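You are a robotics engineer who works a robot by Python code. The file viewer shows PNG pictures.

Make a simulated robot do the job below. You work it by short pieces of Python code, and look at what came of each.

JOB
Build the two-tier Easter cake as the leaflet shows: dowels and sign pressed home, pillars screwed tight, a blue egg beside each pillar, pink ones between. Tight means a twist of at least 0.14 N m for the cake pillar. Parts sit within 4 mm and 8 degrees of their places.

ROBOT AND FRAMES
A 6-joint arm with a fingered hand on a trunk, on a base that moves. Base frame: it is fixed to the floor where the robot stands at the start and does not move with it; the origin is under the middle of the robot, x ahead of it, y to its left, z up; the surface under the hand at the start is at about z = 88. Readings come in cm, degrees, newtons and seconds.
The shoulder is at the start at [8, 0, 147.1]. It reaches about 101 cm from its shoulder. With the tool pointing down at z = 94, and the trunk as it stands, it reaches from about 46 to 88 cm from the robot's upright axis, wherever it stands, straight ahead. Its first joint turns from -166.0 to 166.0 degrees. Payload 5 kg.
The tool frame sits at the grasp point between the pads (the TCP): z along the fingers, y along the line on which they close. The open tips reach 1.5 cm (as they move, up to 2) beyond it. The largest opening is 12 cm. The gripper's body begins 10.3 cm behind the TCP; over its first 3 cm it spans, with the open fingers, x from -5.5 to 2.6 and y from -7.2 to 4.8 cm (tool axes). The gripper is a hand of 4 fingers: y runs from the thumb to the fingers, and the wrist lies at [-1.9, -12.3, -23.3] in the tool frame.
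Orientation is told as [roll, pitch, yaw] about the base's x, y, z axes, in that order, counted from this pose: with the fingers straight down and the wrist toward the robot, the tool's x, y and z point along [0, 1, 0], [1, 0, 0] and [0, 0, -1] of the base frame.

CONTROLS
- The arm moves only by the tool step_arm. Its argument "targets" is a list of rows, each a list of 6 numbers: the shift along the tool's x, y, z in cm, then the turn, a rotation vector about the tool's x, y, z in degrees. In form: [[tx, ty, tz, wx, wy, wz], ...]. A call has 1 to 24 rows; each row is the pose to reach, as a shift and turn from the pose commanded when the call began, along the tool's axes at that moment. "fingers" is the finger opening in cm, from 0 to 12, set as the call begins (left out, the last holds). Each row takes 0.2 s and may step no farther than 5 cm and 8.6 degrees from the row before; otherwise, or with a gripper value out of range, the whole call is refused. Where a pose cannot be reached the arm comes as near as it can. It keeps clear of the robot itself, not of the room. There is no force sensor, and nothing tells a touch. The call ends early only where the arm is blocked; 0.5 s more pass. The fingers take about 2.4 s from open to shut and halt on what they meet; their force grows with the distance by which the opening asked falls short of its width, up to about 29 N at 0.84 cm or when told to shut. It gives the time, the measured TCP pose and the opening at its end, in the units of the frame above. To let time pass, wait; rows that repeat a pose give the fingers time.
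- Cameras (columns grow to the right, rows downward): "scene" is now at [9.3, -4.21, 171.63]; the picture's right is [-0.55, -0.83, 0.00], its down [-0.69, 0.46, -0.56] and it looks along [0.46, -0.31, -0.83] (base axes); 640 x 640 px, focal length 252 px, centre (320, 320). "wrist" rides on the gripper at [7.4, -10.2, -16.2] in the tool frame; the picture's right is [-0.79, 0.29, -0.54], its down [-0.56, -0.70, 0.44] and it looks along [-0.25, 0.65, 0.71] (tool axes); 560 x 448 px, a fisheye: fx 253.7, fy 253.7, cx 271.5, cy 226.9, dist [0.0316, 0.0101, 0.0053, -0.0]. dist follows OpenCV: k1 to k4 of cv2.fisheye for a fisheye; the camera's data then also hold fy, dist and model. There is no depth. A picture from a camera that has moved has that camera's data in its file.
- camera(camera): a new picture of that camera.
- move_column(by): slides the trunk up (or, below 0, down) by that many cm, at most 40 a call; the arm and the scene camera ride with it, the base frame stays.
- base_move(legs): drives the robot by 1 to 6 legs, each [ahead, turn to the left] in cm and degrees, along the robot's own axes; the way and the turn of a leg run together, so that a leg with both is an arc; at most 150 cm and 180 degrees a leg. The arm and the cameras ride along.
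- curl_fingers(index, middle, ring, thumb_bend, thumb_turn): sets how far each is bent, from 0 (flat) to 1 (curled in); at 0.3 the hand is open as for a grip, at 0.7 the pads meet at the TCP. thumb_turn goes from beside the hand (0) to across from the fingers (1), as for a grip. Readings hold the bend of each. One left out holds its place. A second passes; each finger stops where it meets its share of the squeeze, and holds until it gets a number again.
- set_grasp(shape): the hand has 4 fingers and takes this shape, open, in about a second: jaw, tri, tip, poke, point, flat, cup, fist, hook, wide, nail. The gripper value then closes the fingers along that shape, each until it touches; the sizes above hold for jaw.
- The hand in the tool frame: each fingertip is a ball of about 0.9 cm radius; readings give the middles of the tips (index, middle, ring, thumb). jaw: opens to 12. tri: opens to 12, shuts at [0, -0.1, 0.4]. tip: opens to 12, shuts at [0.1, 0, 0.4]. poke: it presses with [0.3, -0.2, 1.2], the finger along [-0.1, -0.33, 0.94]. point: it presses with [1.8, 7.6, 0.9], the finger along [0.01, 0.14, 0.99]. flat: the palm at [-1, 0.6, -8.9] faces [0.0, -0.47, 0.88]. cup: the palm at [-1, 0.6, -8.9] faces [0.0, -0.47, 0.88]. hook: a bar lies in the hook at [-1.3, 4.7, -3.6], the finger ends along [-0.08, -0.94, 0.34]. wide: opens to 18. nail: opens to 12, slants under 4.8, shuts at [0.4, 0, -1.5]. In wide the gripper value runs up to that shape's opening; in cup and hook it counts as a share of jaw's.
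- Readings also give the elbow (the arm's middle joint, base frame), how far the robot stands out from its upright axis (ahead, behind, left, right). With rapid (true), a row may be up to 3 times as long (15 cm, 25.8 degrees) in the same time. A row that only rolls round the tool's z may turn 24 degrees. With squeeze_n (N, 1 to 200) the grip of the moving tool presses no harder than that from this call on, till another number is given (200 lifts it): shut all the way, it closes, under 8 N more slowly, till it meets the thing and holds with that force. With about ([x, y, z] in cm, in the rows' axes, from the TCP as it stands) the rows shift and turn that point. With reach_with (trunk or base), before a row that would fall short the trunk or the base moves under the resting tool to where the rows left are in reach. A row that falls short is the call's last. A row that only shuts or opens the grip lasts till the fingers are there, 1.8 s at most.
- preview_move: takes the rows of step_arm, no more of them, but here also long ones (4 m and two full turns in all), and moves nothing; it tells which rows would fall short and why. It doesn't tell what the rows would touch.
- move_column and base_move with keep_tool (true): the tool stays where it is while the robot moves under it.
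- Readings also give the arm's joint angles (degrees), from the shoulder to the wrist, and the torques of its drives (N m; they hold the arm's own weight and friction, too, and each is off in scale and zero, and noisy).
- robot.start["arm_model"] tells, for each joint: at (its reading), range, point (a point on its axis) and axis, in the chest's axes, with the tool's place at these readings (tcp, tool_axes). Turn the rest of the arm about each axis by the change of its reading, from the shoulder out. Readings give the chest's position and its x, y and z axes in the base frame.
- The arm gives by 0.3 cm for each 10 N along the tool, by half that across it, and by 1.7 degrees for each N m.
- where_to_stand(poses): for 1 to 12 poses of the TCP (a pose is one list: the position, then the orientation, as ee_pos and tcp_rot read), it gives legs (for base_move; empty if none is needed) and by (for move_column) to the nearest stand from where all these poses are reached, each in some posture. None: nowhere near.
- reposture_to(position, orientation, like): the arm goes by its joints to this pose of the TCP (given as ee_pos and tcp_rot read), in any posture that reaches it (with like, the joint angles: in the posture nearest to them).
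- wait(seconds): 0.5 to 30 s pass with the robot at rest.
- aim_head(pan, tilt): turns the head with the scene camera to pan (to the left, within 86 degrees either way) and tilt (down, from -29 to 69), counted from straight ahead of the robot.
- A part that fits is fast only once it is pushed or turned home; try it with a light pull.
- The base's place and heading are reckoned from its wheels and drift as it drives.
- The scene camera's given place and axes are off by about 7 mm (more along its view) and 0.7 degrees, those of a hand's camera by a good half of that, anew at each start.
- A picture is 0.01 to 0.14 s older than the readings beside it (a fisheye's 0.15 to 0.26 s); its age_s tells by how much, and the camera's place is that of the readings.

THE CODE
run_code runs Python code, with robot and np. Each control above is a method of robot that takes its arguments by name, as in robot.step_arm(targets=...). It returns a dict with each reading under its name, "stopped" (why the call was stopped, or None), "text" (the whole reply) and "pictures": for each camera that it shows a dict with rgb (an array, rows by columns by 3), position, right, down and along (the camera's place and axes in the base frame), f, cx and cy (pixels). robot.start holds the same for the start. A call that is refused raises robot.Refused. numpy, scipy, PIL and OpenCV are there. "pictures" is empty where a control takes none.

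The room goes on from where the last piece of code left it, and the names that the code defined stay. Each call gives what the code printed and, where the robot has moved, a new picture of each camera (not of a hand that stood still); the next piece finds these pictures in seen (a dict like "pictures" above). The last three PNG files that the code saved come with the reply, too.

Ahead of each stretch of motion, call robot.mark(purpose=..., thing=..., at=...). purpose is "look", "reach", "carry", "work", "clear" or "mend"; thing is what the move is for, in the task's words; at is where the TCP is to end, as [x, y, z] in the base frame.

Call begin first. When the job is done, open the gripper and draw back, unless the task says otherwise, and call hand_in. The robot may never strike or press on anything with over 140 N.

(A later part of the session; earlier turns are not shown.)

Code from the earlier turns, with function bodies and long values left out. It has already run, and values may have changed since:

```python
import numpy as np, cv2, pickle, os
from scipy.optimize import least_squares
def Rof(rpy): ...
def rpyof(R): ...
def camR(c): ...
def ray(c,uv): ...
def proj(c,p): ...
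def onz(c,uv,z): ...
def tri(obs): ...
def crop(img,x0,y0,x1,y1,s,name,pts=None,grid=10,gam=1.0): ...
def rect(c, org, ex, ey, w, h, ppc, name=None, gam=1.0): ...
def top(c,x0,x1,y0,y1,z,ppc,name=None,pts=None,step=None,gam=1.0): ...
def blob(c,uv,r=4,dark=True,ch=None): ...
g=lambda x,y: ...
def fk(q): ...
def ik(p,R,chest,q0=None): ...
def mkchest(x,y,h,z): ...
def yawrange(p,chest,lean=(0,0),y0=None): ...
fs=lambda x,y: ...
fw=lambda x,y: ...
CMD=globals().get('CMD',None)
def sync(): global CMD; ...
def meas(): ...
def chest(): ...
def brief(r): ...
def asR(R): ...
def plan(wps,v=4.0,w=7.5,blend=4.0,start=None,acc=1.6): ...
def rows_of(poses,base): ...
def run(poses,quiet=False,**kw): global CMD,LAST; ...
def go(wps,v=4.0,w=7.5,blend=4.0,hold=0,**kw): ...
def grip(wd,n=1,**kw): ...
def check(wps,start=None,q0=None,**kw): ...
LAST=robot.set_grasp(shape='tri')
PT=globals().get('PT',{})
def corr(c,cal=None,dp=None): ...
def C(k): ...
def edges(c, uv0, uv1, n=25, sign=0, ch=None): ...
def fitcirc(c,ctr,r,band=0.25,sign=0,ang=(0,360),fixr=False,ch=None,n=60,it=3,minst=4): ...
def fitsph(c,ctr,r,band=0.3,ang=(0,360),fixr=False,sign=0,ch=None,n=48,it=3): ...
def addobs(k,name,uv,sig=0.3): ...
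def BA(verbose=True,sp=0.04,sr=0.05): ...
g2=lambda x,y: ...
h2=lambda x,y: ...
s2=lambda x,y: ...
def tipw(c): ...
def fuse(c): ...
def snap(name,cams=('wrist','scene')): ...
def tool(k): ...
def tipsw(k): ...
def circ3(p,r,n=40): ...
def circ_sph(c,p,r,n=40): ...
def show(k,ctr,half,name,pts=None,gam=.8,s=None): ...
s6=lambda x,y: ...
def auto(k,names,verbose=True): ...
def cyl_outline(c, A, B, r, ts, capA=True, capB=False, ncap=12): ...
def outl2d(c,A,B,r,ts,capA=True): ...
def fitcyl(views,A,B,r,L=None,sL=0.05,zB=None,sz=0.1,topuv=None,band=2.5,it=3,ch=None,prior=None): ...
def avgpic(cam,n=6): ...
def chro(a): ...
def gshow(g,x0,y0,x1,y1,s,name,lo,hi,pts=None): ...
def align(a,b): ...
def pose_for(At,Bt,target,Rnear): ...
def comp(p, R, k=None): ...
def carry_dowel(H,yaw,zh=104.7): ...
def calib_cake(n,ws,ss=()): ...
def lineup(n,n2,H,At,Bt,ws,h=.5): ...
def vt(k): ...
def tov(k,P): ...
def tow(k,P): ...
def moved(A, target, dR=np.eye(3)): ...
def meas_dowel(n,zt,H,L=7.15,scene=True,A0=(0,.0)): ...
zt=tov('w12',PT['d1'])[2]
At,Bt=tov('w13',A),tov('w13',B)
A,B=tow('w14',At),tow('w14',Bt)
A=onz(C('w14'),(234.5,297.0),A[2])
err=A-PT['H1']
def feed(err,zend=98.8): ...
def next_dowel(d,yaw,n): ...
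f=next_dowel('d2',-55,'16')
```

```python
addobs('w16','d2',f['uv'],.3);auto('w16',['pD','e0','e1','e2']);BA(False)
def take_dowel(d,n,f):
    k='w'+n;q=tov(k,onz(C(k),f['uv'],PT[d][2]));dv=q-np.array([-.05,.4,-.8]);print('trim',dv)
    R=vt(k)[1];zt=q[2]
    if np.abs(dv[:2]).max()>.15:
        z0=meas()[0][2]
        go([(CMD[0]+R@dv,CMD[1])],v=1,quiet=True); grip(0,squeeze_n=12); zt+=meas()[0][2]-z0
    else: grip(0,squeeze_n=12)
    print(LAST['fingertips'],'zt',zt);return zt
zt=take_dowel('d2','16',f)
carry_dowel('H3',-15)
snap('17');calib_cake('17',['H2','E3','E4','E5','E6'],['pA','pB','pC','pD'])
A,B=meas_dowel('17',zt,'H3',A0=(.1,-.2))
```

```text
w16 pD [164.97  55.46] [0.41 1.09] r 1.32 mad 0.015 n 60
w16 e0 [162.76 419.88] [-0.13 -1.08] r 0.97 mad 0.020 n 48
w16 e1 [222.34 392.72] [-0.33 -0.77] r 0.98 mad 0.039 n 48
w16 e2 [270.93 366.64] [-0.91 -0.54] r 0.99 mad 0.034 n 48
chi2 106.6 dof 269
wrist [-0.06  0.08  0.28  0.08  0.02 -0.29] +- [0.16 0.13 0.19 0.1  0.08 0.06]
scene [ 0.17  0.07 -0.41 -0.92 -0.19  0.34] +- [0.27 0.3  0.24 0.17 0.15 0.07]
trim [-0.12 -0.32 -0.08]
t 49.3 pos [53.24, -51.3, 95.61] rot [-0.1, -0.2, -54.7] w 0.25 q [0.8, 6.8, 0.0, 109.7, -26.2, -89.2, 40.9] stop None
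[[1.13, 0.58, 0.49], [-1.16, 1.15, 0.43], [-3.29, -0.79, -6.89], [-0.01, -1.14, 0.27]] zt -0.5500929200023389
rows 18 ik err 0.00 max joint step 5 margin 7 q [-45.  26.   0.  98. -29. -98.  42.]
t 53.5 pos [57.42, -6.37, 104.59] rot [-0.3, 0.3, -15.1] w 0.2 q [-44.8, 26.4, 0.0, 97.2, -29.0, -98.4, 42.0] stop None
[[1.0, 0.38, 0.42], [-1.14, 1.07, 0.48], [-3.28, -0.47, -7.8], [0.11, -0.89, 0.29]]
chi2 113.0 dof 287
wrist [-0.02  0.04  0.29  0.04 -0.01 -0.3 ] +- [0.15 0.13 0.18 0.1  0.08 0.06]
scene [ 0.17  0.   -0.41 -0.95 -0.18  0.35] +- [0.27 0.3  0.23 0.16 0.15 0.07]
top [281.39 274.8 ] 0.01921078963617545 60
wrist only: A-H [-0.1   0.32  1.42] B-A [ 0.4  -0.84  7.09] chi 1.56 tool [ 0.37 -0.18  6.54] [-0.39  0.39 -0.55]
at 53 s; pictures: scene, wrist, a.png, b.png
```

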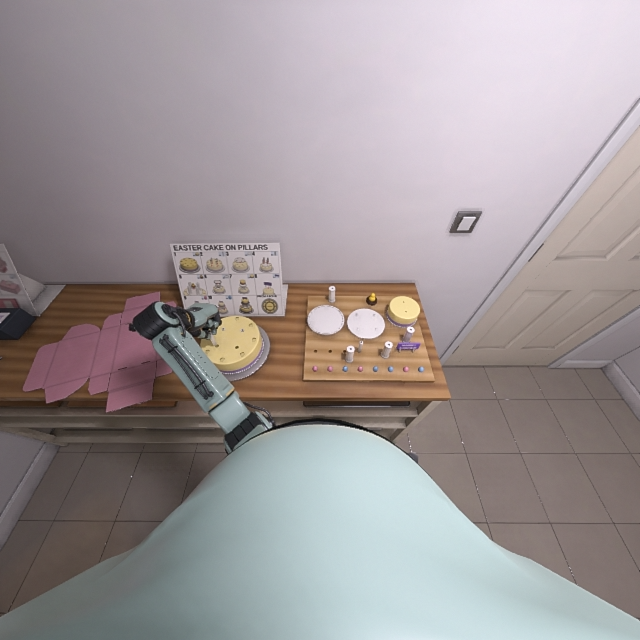

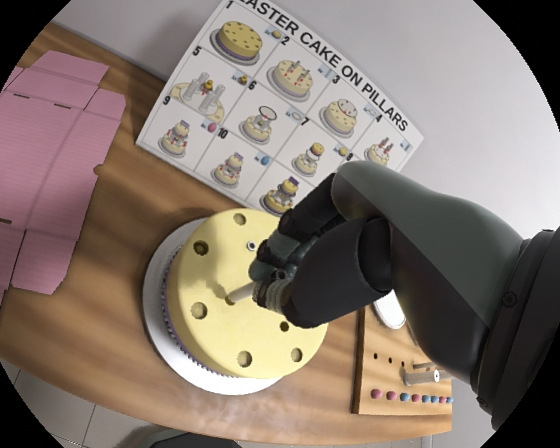

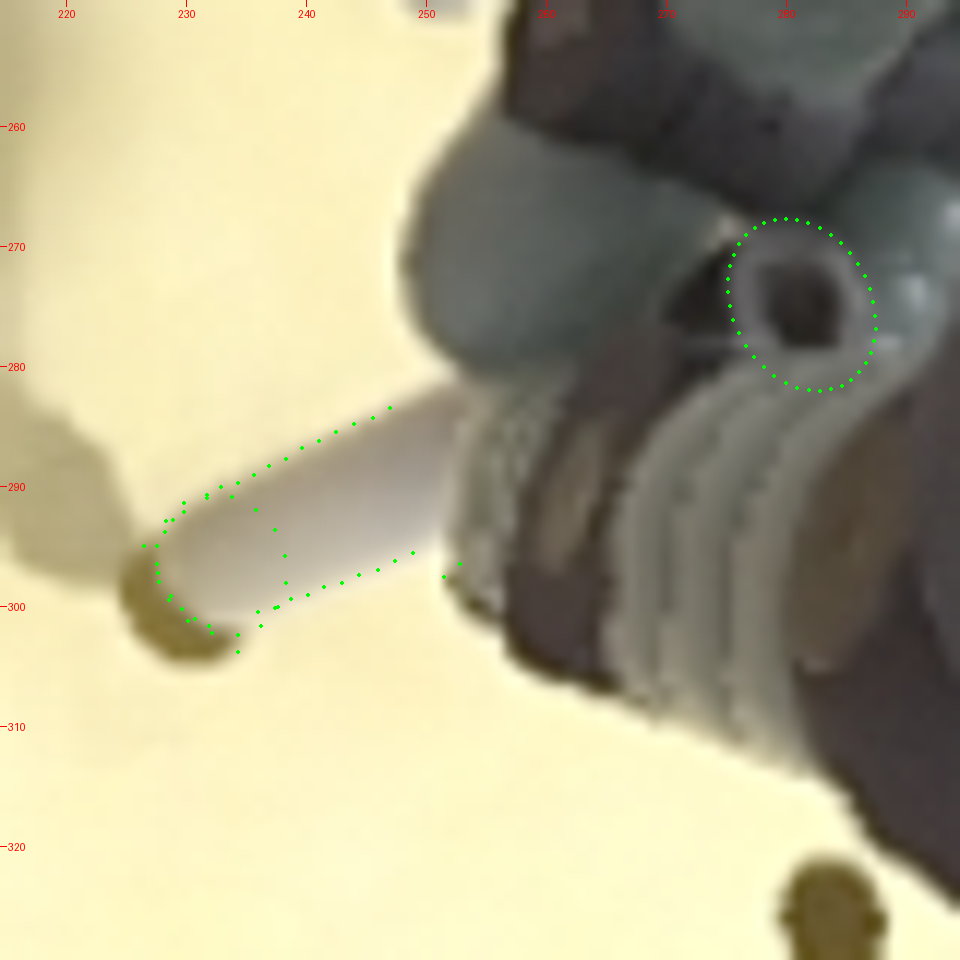

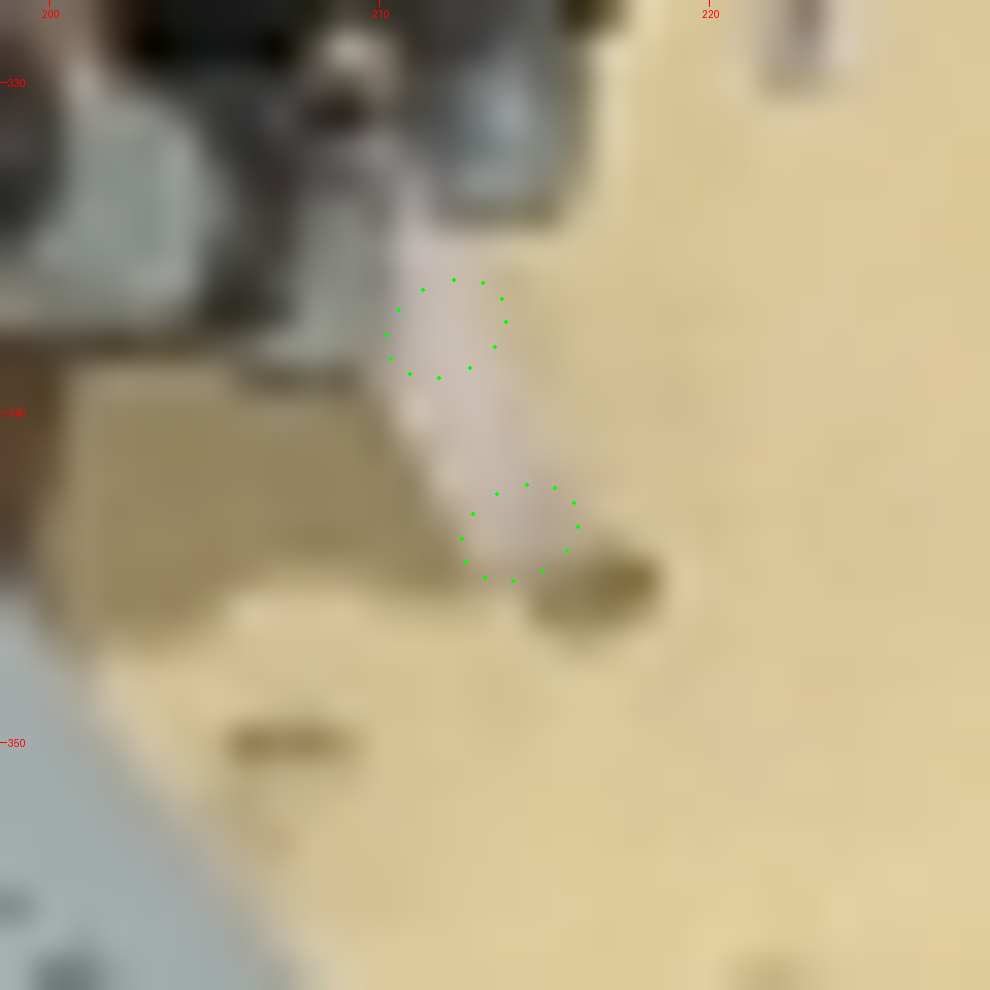

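```python
def moved(k,A,target,dR=np.eye(3)):
    pt=tool(k)[0]; return CMD[0]+(np.array(target,float)+dR@(pt-A)-pt),dR@CMD[1]
def lineup(n,n2,H,A,B,ws,h=.55):
    k='w'+n;At,Bt=tov(k,A),tov(k,B)
    go([moved(k,A,PT[H]+[0,0,h],align(B-A,np.array([0,0,1.])))],v=1.5,w=4,hold=1)
    snap(n2,('wrist',));calib_cake(n2,ws);k='w'+n2
    A,B=tow(k,At),tow(k,Bt);print('A-H',A-PT[H],'B-A',B-A,proj(C(k),A))
    show(k,(245,295),25,'a.png',pts=[circ3(A,.6,24),circ3(PT[H],.625,8)],gam=1.1)
    return A,B
A,B=lineup('17','18','H3',A,B,['H2','E3','E4','E5','E6'])
```

```text
t 54.5 pos [57.19, -5.88, 103.67] rot [-5.8, -4.9, -14.6] w 0.2 q [-48.7, 26.0, 0.0, 94.3, -37.2, -96.4, 42.3] stop None
chi2 119.0 dof 297
wrist [ 0.03 -0.    0.19  0.05 -0.02 -0.3 ] +- [0.14 0.12 0.17 0.09 0.08 0.06]
scene [ 0.17 -0.05 -0.53 -0.95 -0.19  0.35] +- [0.27 0.29 0.22 0.16 0.15 0.07]
A-H [-0.02  0.1   0.6 ] B-A [-0.03 -0.02  7.15] [233.02 296.55]
at 55 s; pictures: scene, wrist, a.png
```

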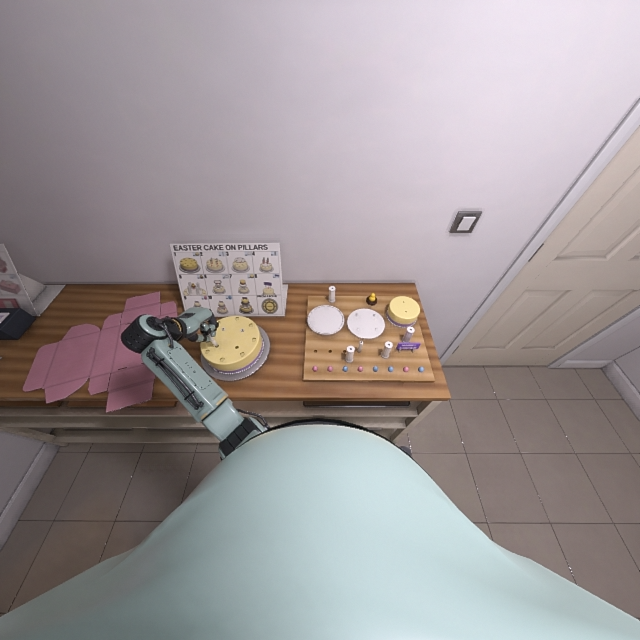

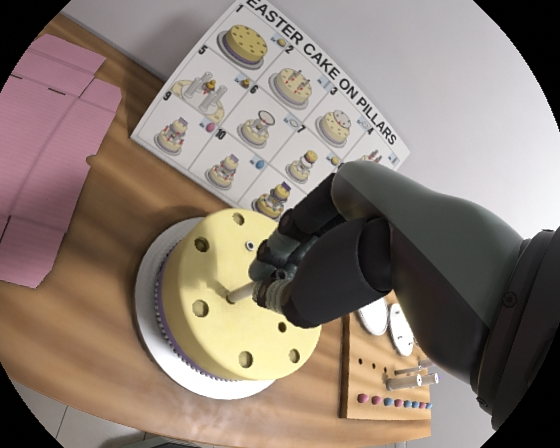

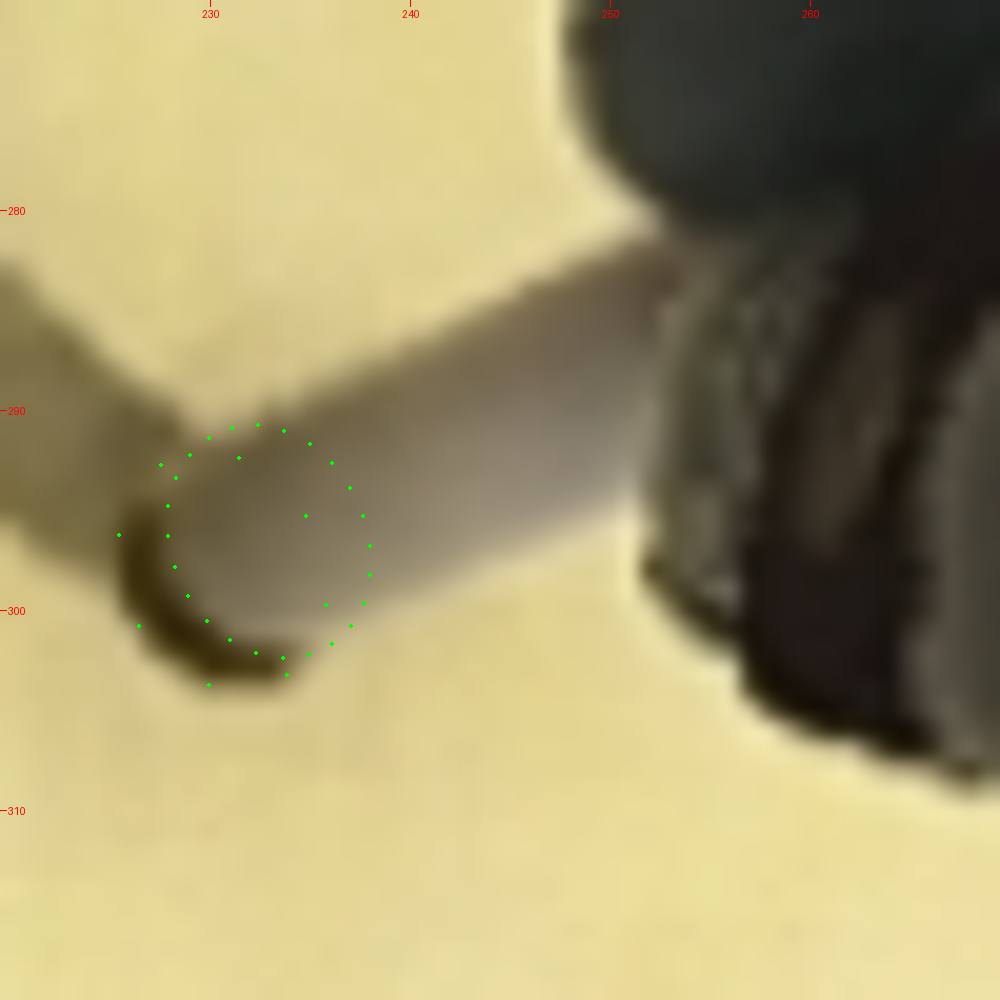

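```python
Bt=tov('w18',B)
feed(A-PT['H3']+[.03,0,0],99.0)
snap('19',('wrist',))
show('w19',(260,285),40,'a.png',pts=[circ3(tow('w19',Bt),.6),circ3(PT['H3'],.625,16)],gam=.7)
```

```text
t 56.3 pos [56.93, -5.88, 99.08] rot [-5.8, -5.1, -14.8] w 0.2 q [-48.7, 23.5, 0.0, 90.1, -37.0, -91.1, 46.4] stop None
[[1.0, 0.38, 0.42], [-1.18, 1.17, 0.5], [-3.28, -0.47, -7.8], [0.08, -0.93, 0.15]]
at 56 s; pictures: scene, wrist, a.png
```

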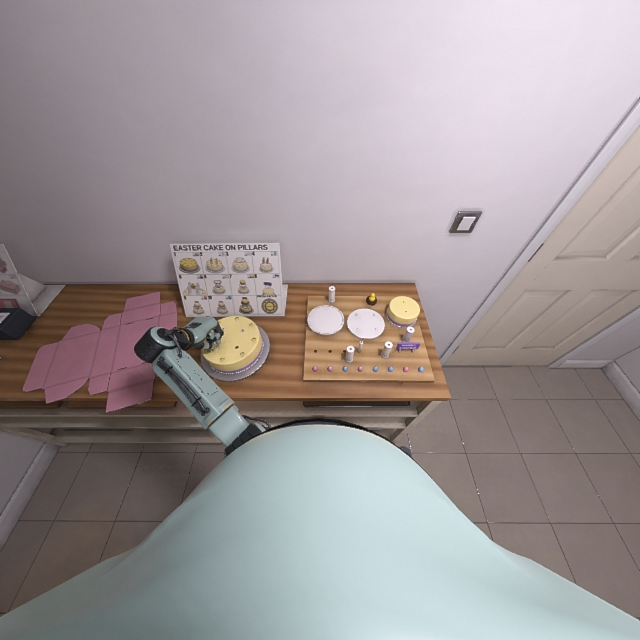

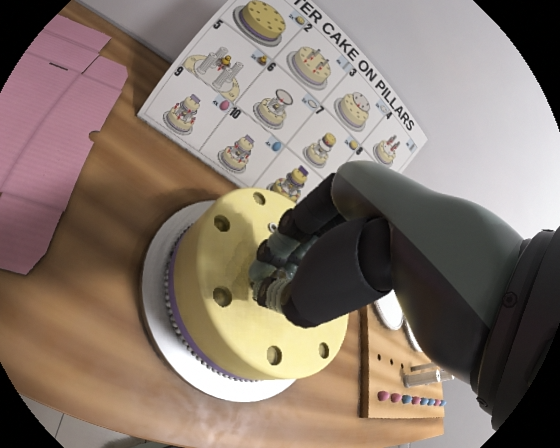

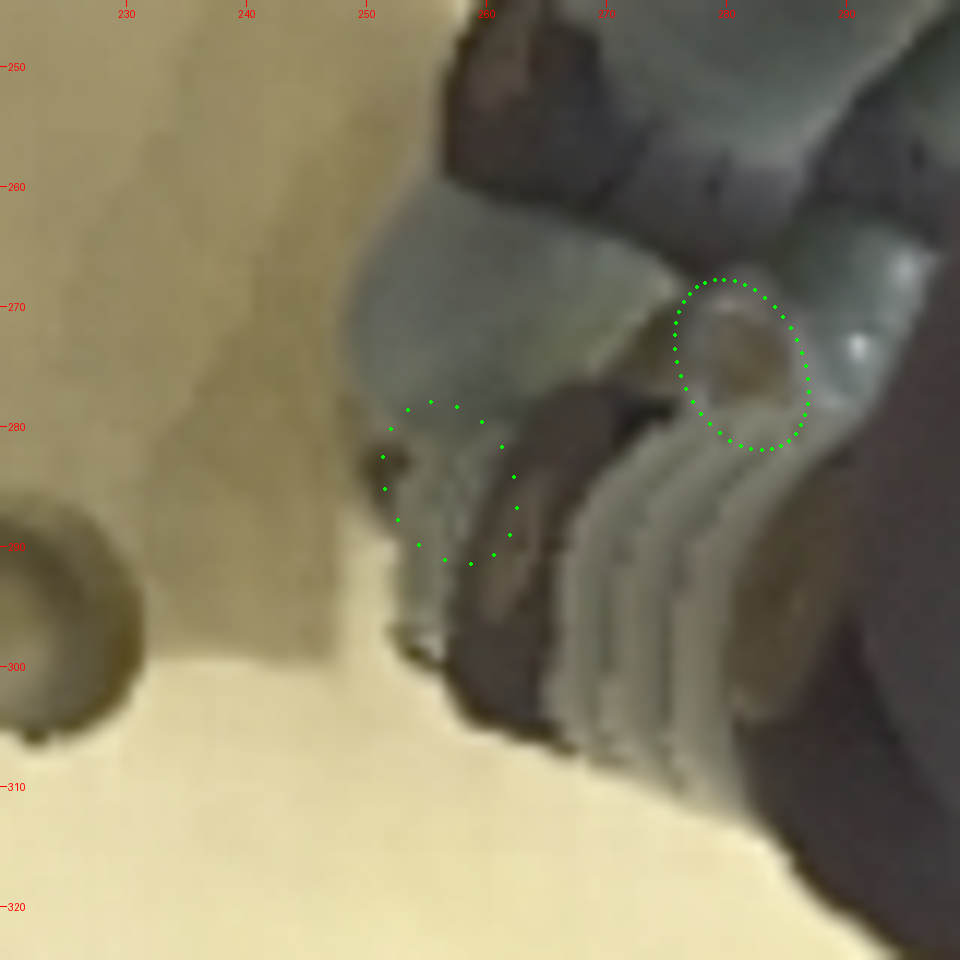

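```python
f=next_dowel('d3',-3,'20')
show('s20',PT['H2'],35,'b.png')
```

```text
rows 19 ik err 0.00 max joint step 7 margin 17 q [ 24.   8.   0. 108.  17. -83. -25.]
t 62.1 pos [52.25, -57.09, 95.55] rot [0.0, 0.0, -3.1] w 2.85 q [24.0, 8.1, 0.0, 107.9, 16.5, -82.8, -25.1] stop None
0.3680661707226175 0.013139519412487255 vt [-0.21  0.32 -0.66] pred [-0.15  0.26 -0.66]
at 62 s; pictures: scene, wrist, a.png, b.png
```

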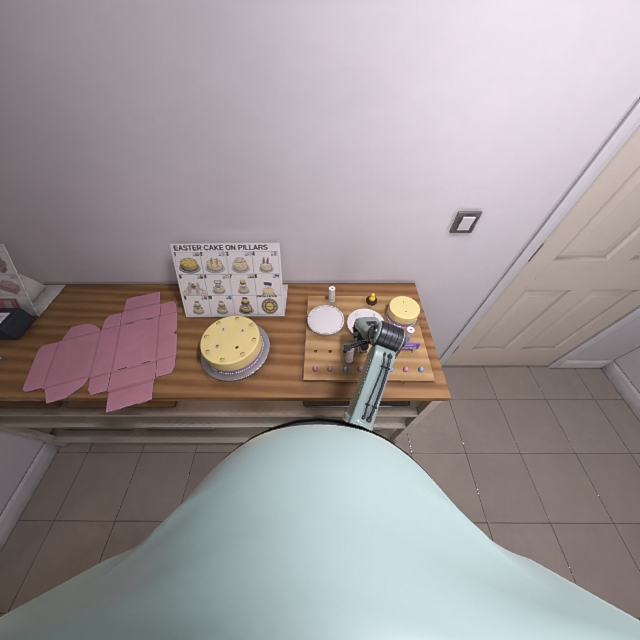

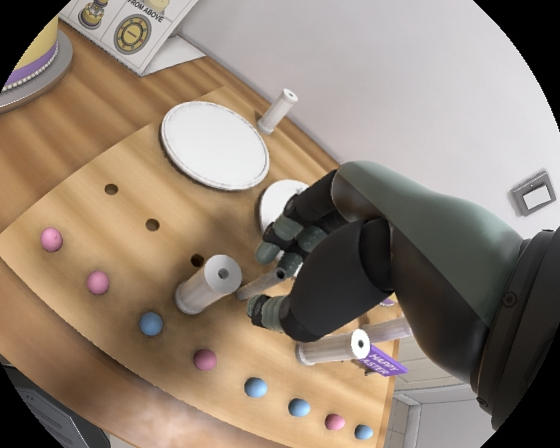

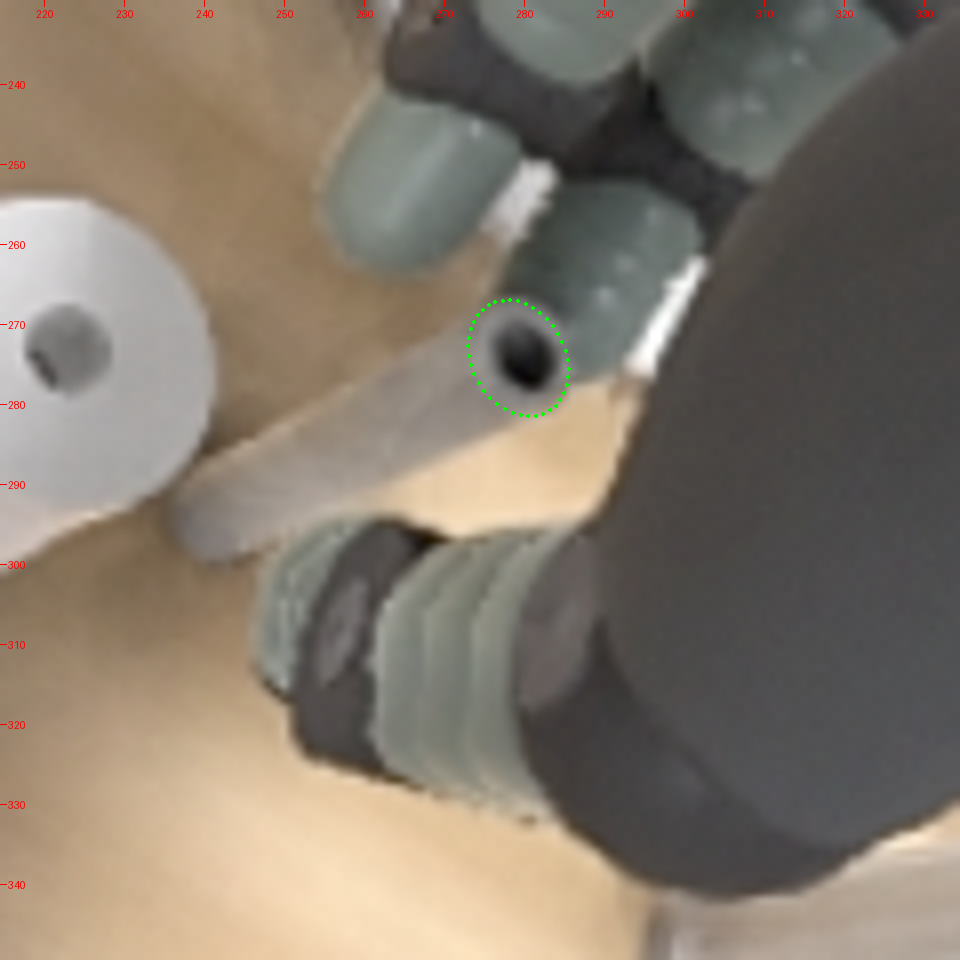

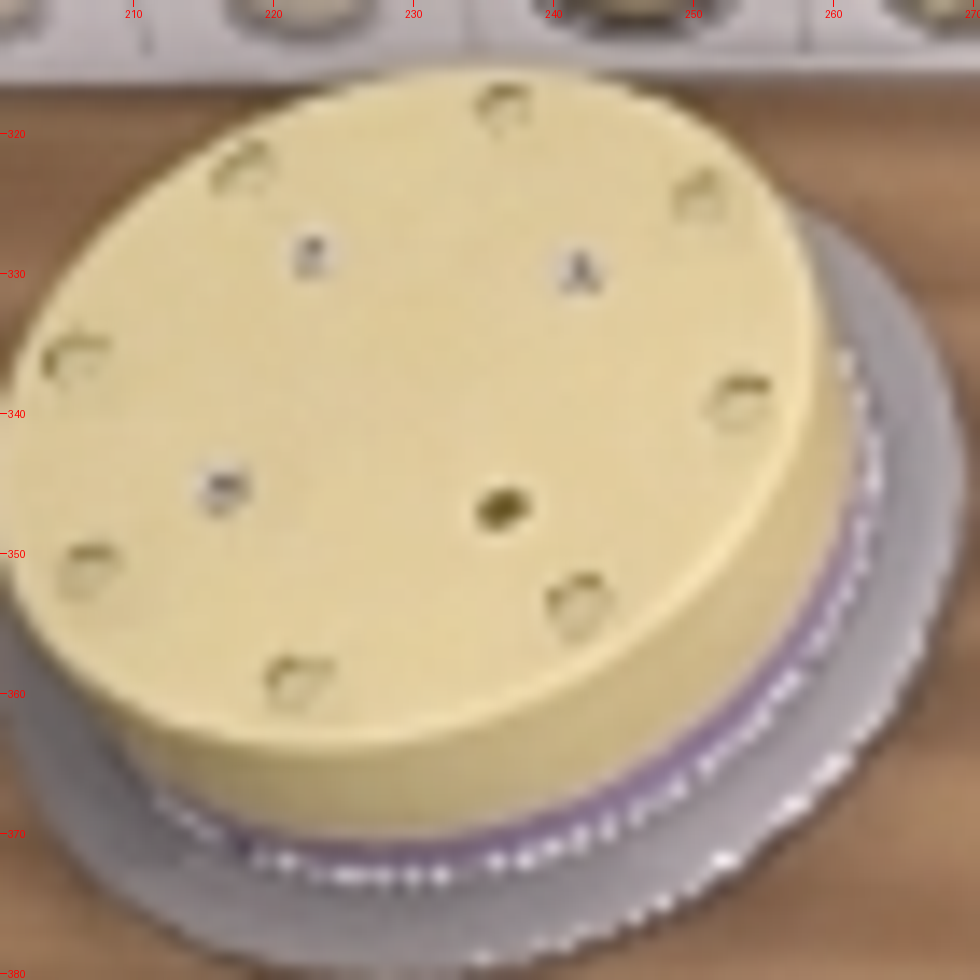

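```python
addobs('w20','d3',f['uv'],.3);auto('w20',['pD','pA','pB']+['e%d'%i for i in range(8)],verbose=False);BA(False)
zt=tov('w20',PT['d3'])[2]
grip(0,squeeze_n=12);print(LAST['fingertips'],zt)
carry_dowel('H2',-20,zh=105.0)
snap('21');calib_cake('21',['E3','E4','E5','E6'],['pA','pB','pC','pD'])
A,B=meas_dowel('21',zt,'H2',A0=(.1,-.1))
```

```text
chi2 129.8 dof 317
wrist [ 0.01 -0.04  0.21  0.08 -0.04 -0.29] +- [0.14 0.12 0.17 0.08 0.07 0.05]
scene [ 0.11 -0.08 -0.49 -0.93 -0.18  0.34] +- [0.26 0.29 0.22 0.16 0.15 0.06]
t 63.8 pos [52.27, -57.1, 95.57] rot [0.0, -0.1, -3.1] w 0.45 q [24.0, 8.1, 0.0, 108.0, 16.5, -82.8, -25.1] stop None
[[1.12, 1.02, 0.5], [-1.06, 0.32, 0.3], [-3.34, -0.84, -6.77], [0.02, -1.06, 0.17]] -0.6761137056829967
rows 17 ik err 0.00 max joint step 7 margin 11 q [ -40.   21.    0.  107.  -29. -102.   40.]
t 67.8 pos [55.94, -13.18, 104.93] rot [0.2, 0.0, -19.9] w 0.2 q [-40.2, 21.0, 0.0, 106.9, -29.3, -101.7, 40.3] stop None
[[1.15, 0.92, 0.43], [-1.23, 0.14, 0.24], [-3.26, -0.53, -7.75], [-0.02, -1.01, 0.16]]
chi2 132.8 dof 333
wrist [ 0.04 -0.08  0.18  0.07 -0.04 -0.3 ] +- [0.13 0.11 0.16 0.08 0.07 0.05]
scene [ 0.11 -0.13 -0.52 -0.94 -0.17  0.34] +- [0.25 0.28 0.22 0.16 0.15 0.06]
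top [281.21 272.42] 0.035567359856864655 33
wrist only: A-H [ 0.   -0.15  1.86] B-A [ 0.49 -0.07  7.14] chi 1.51 tool [-0.34  0.02  6.46] [-0.24  0.49 -0.67]
at 68 s; pictures: scene, wrist, a.png, b.png
```

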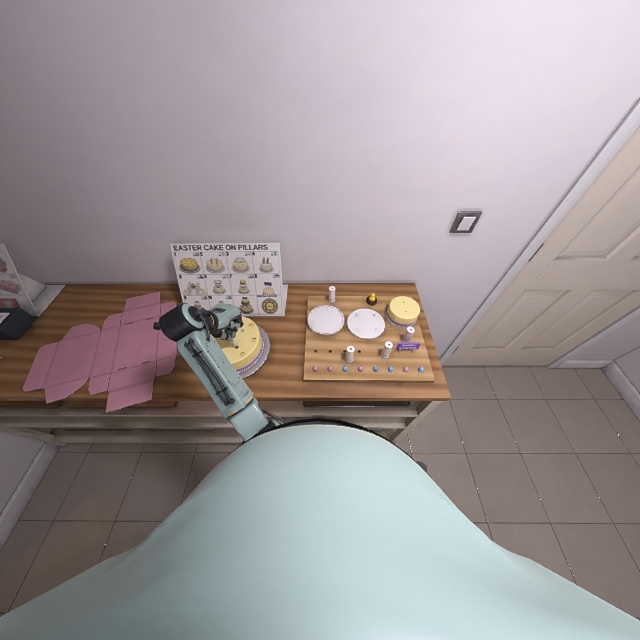

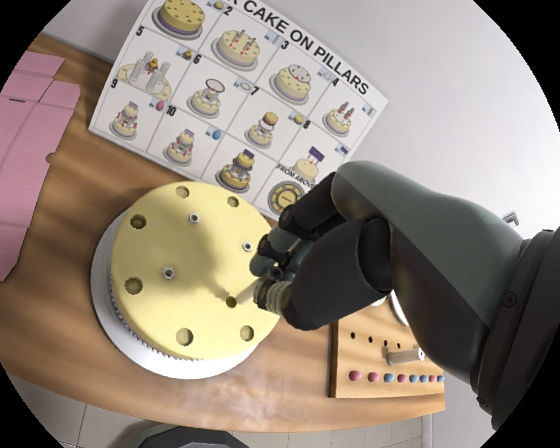

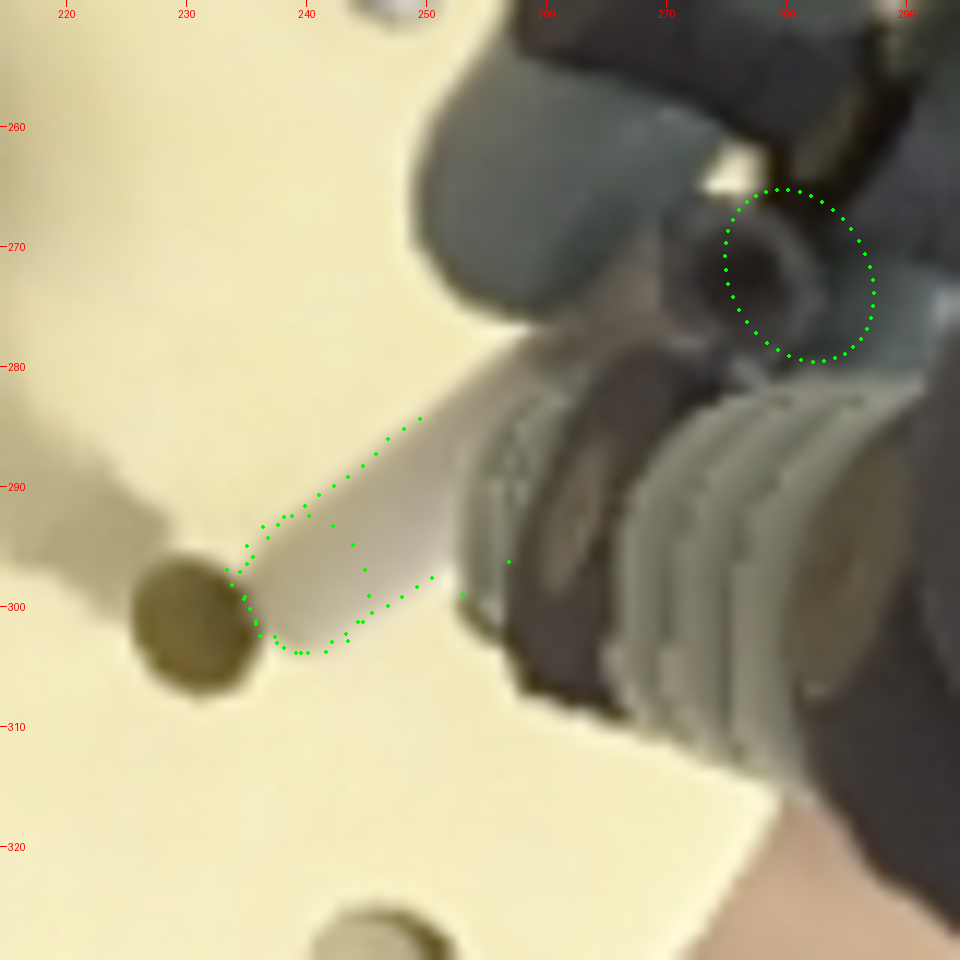

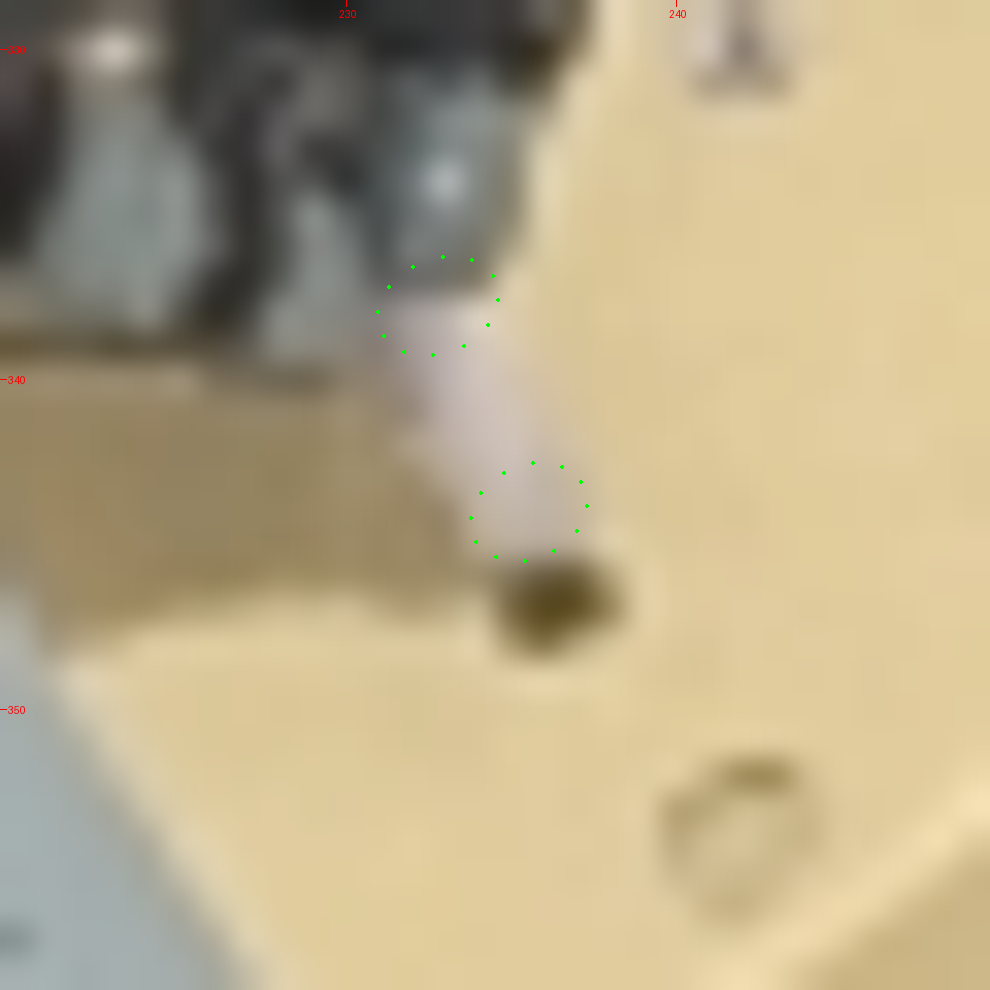

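```python
k='w21';c=C(k);tu=np.array([276.3,272.3]);B=onz(c,tu,tow(k,[0,0,zt])[2])
A,B,sd,E,chi=fitcyl([(c,np.linspace(.03,.33,12),True,.4)],A,B,.6,L=7.15,sL=.02,zB=B[2],sz=.02,topuv=tu,it=4)
print(A-PT['H2'],B-A,chi)
show(k,(255,290),40,'b.png',pts=[E[0],circ3(B,.6)],gam=.7)
for H in['H0','H1','H3']:
    ft=fitcirc(c,PT[H]+[0,0,.3],.35,band=.2,sign=1,it=4)
    s=least_squares(lambda h:proj(c,PT[H]+[0,0,h[0]])-ft['uv'],[.3]);print(H,'proud',s.x,s.fun)
show(k,(208,245),50,'c.png')
A,B=lineup('21','22','H2',A,B,['E3','E4','E5','E6'])
```

```text
[-0.03 -0.2   1.87] [0.41 0.44 7.13] 1.717516598979765
H0 proud [0.25] [-0.25 -0.16]
H1 proud [0.21] [0.01 0.01]
H3 proud [0.18] [0.25 0.17]
t 68.7 pos [55.58, -13.47, 103.67] rot [4.4, -1.8, -20.0] w 0.2 q [-39.6, 16.7, 0.0, 109.8, -27.6, -96.7, 43.2] stop None
chi2 136.7 dof 341
wrist [ 0.11 -0.14  0.09  0.05 -0.03 -0.31] +- [0.13 0.11 0.15 0.08 0.07 0.05]
scene [ 0.12 -0.22 -0.64 -0.95 -0.17  0.34] +- [0.25 0.27 0.2  0.15 0.15 0.06]
A-H [-0.12 -0.21  0.6 ] B-A [0.02 0.02 7.15] [240.44 298.57]
at 69 s; pictures: scene, wrist, b.png, c.png, a.png
```

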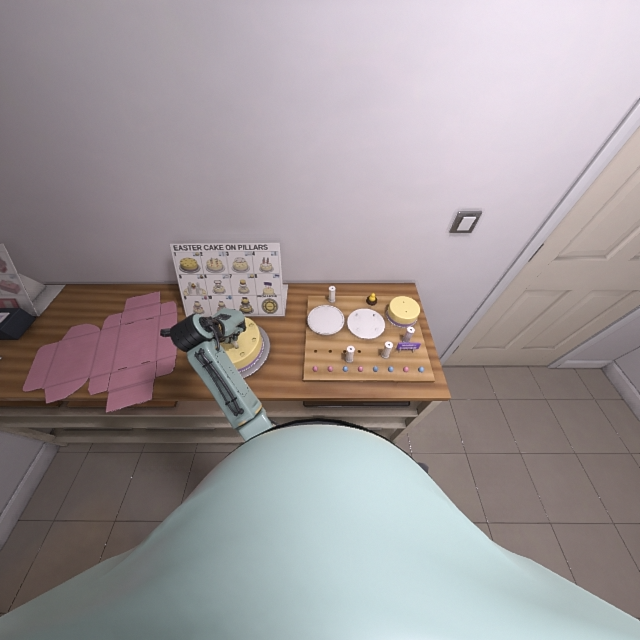

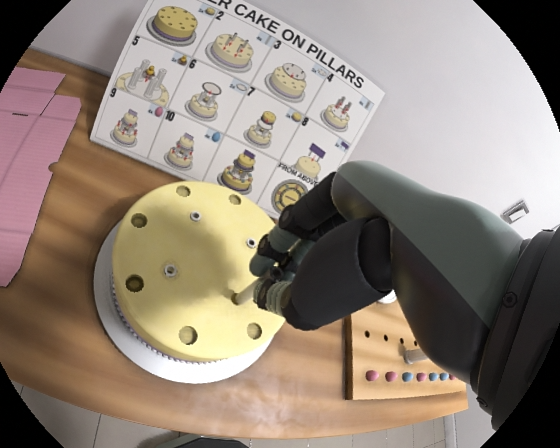

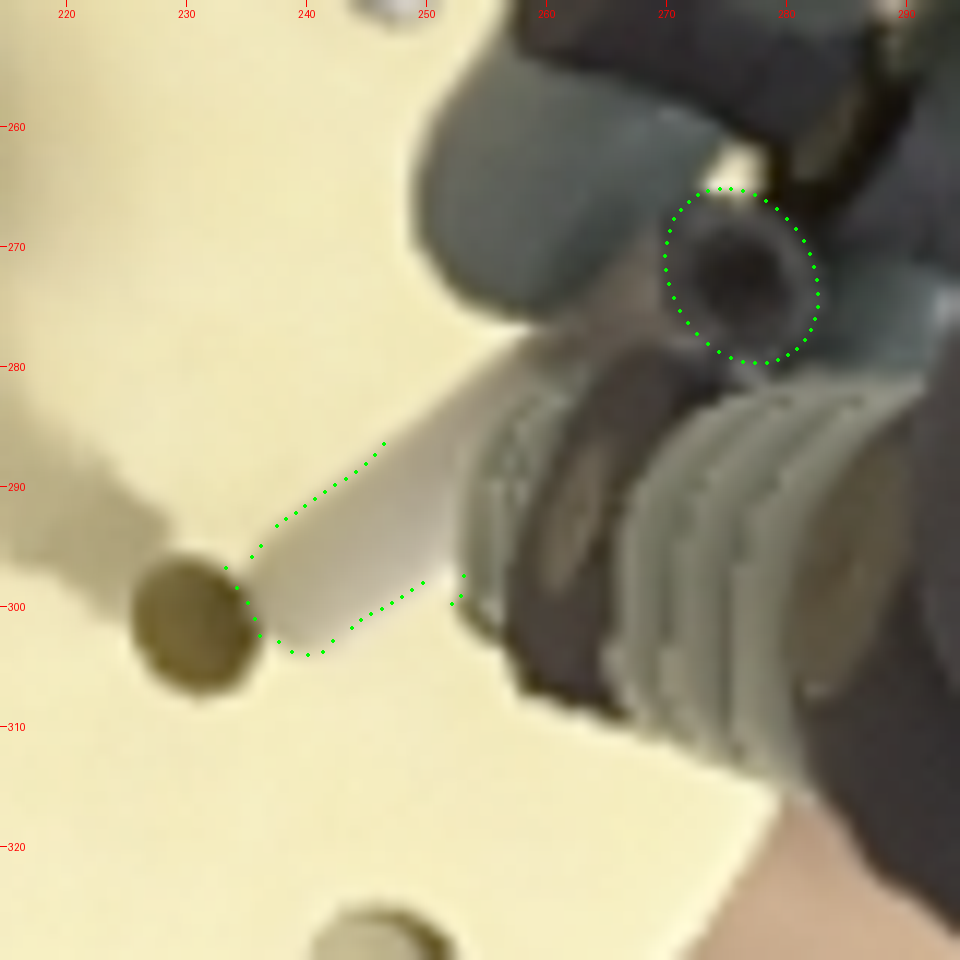

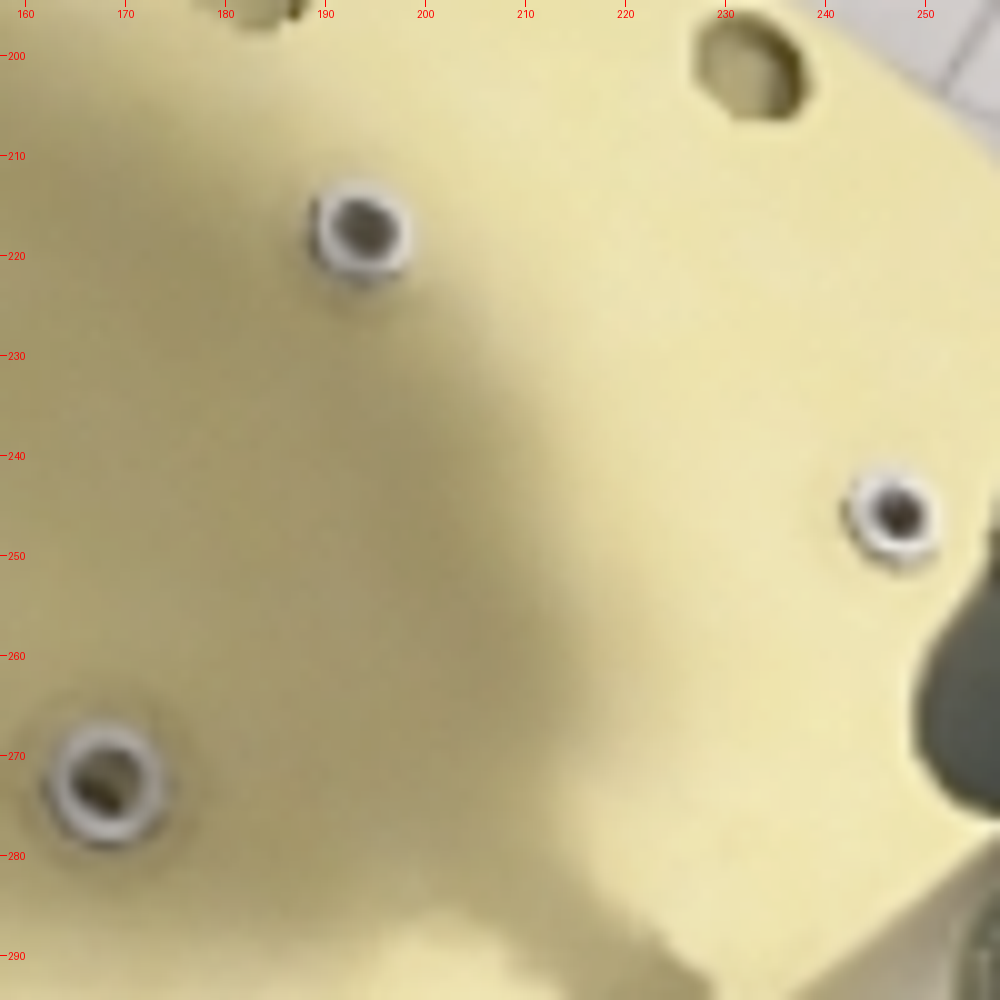

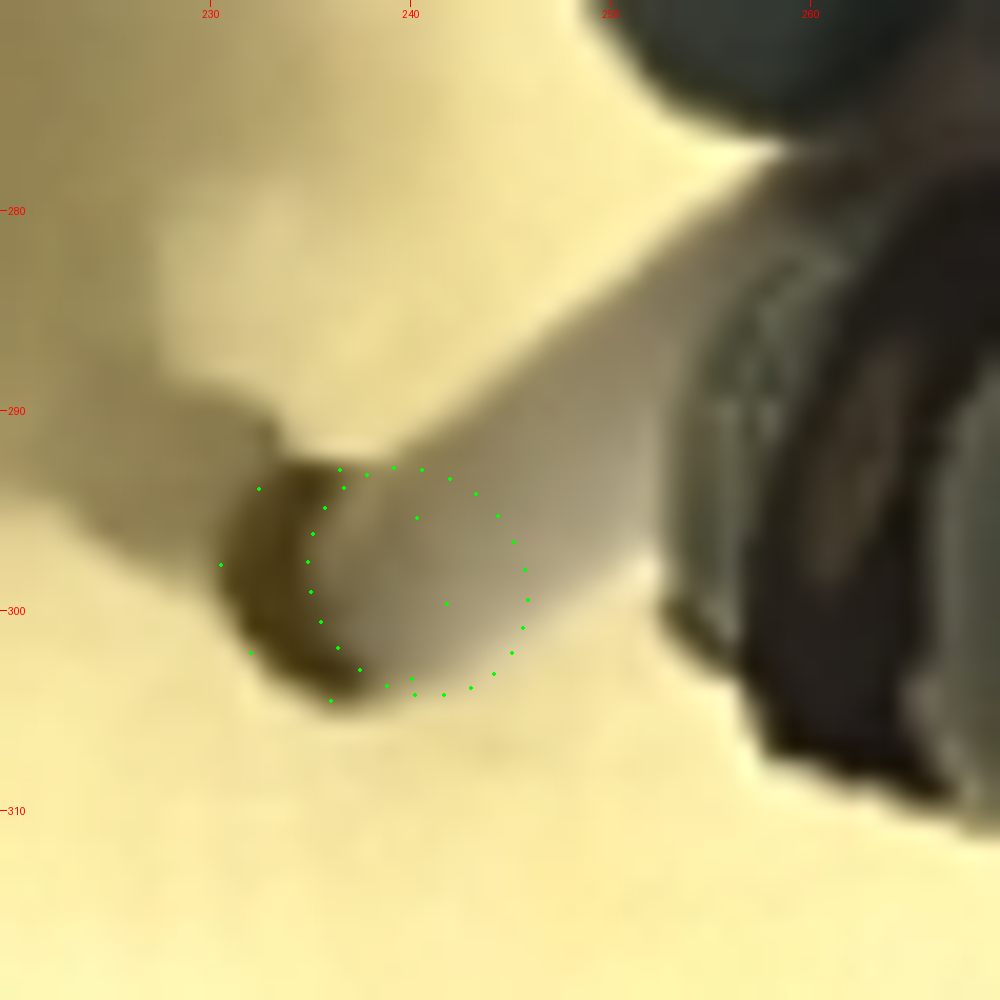

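```python
Bt=tov('w22',B)
feed(np.array([-.09,-.18,0]),98.9)
snap('23',('wrist',))
show('w23',(260,285),40,'a.png',pts=[circ3(tow('w23',Bt),.6),circ3(PT['H2'],.625,16)],gam=.7)
```

```text
t 70.7 pos [55.63, -13.24, 98.84] rot [4.2, -1.8, -20.0] w 0.2 q [-39.9, 14.0, 0.0, 104.8, -27.5, -90.0, 47.0] stop None
[[1.15, 0.92, 0.43], [-1.23, 0.14, 0.24], [-3.26, -0.53, -7.75], [-0.02, -1.01, 0.16]]
at 71 s; pictures: scene, wrist, a.png
```

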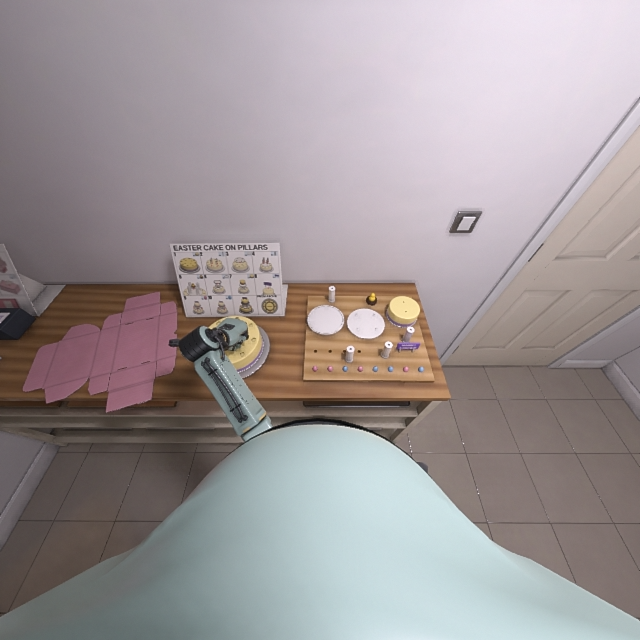

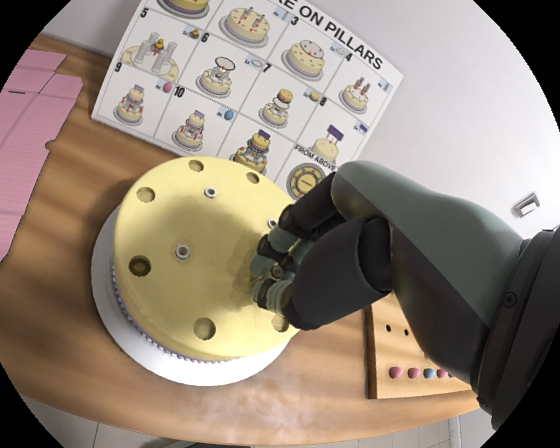

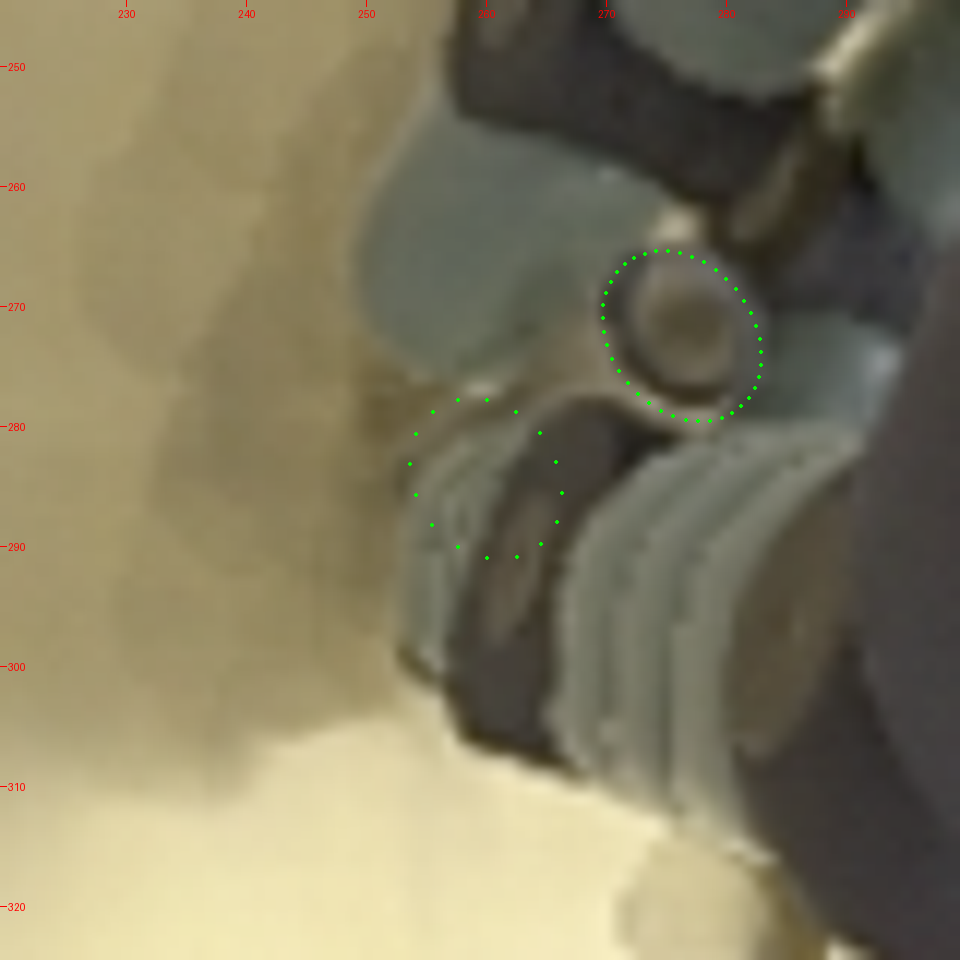

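```python
robot.mark(purpose="clear",thing="fourth dowel",at=[55.9,-13.5,102.5])
grip(2.6,n=2,quiet=True)
tp=PT['H2']-asR(-15)@np.array([.3,-.2,0]);tp[2]=102.5
go([(CMD[0]+[0,0,1.5],CMD[1]),(tp,-15)],v=2)
robot.mark(purpose="reach",thing="dowels (press home)",at=[float(tp[0]),float(tp[1]),98])
LAST=robot.set_grasp(shape='poke');print(LAST['text'])
snap('24');calib_cake('24',['E3','E4','E5','E6'])
k='w24';c=C(k);T=tipsw(k)
show(k,(260,290),70,'a.png',pts=[circ_sph(c,T[0],.9),circ3(PT['H2'],.6)],gam=.7)
show('s24',PT['H2'],30,'b.png')
```

```text
t 73.0 pos [56.19, -13.77, 102.54] rot [0.0, 0.0, -14.9] w 2.67 q [-38.7, 18.2, 0.0, 106.5, -26.2, -96.6, 37.0] stop None
clock: 74.6
ee_pos: [56.02, -13.7, 102.53]
tcp_rot: [0.0, -0.1, -15.0]
gripper_width: 0.0
shape: poke
bend: [0.66, 0.9, 0.93, 1.0, 0.94]
fingertips: [[0.33, 0.8, 0.55], [-1.2, -0.38, -4.87], [-3.36, -0.8, -6.2], [1.29, -0.01, -4.47]]
joint angles: [-38.7, 18.1, 0.0, 106.6, -26.2, -96.5, 37.1]
joint torques: [0.02, 18.12, -1.57, 8.98, -0.79, 0.72, 0.06]
elbow: [18.06, -28.1, 109.32]
trunk travel left (down, up): [-75.0, 9.0]
robot x, y, heading: [-3.75, -35.62, -7.3]
stands out: [62.1, 29.6, 40.0, 33.8]
chest position: [-3.82, -35.79, 147.03]
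chest axes: [[0.9925, -0.1226, 0.0001], [0.1226, 0.9925, -0.0001], [-0.0001, 0.0001, 1.0]]
head pan, tilt: [0.0, 52.0]
chi2 139.6 dof 349
wrist [ 0.13 -0.14  0.07  0.04 -0.03 -0.31] +- [0.12 0.11 0.15 0.08 0.07 0.05]
scene [ 0.12 -0.24 -0.68 -0.96 -0.17  0.34] +- [0.25 0.27 0.2  0.15 0.15 0.06]
at 75 s; pictures: scene, wrist, a.png, b.png
```

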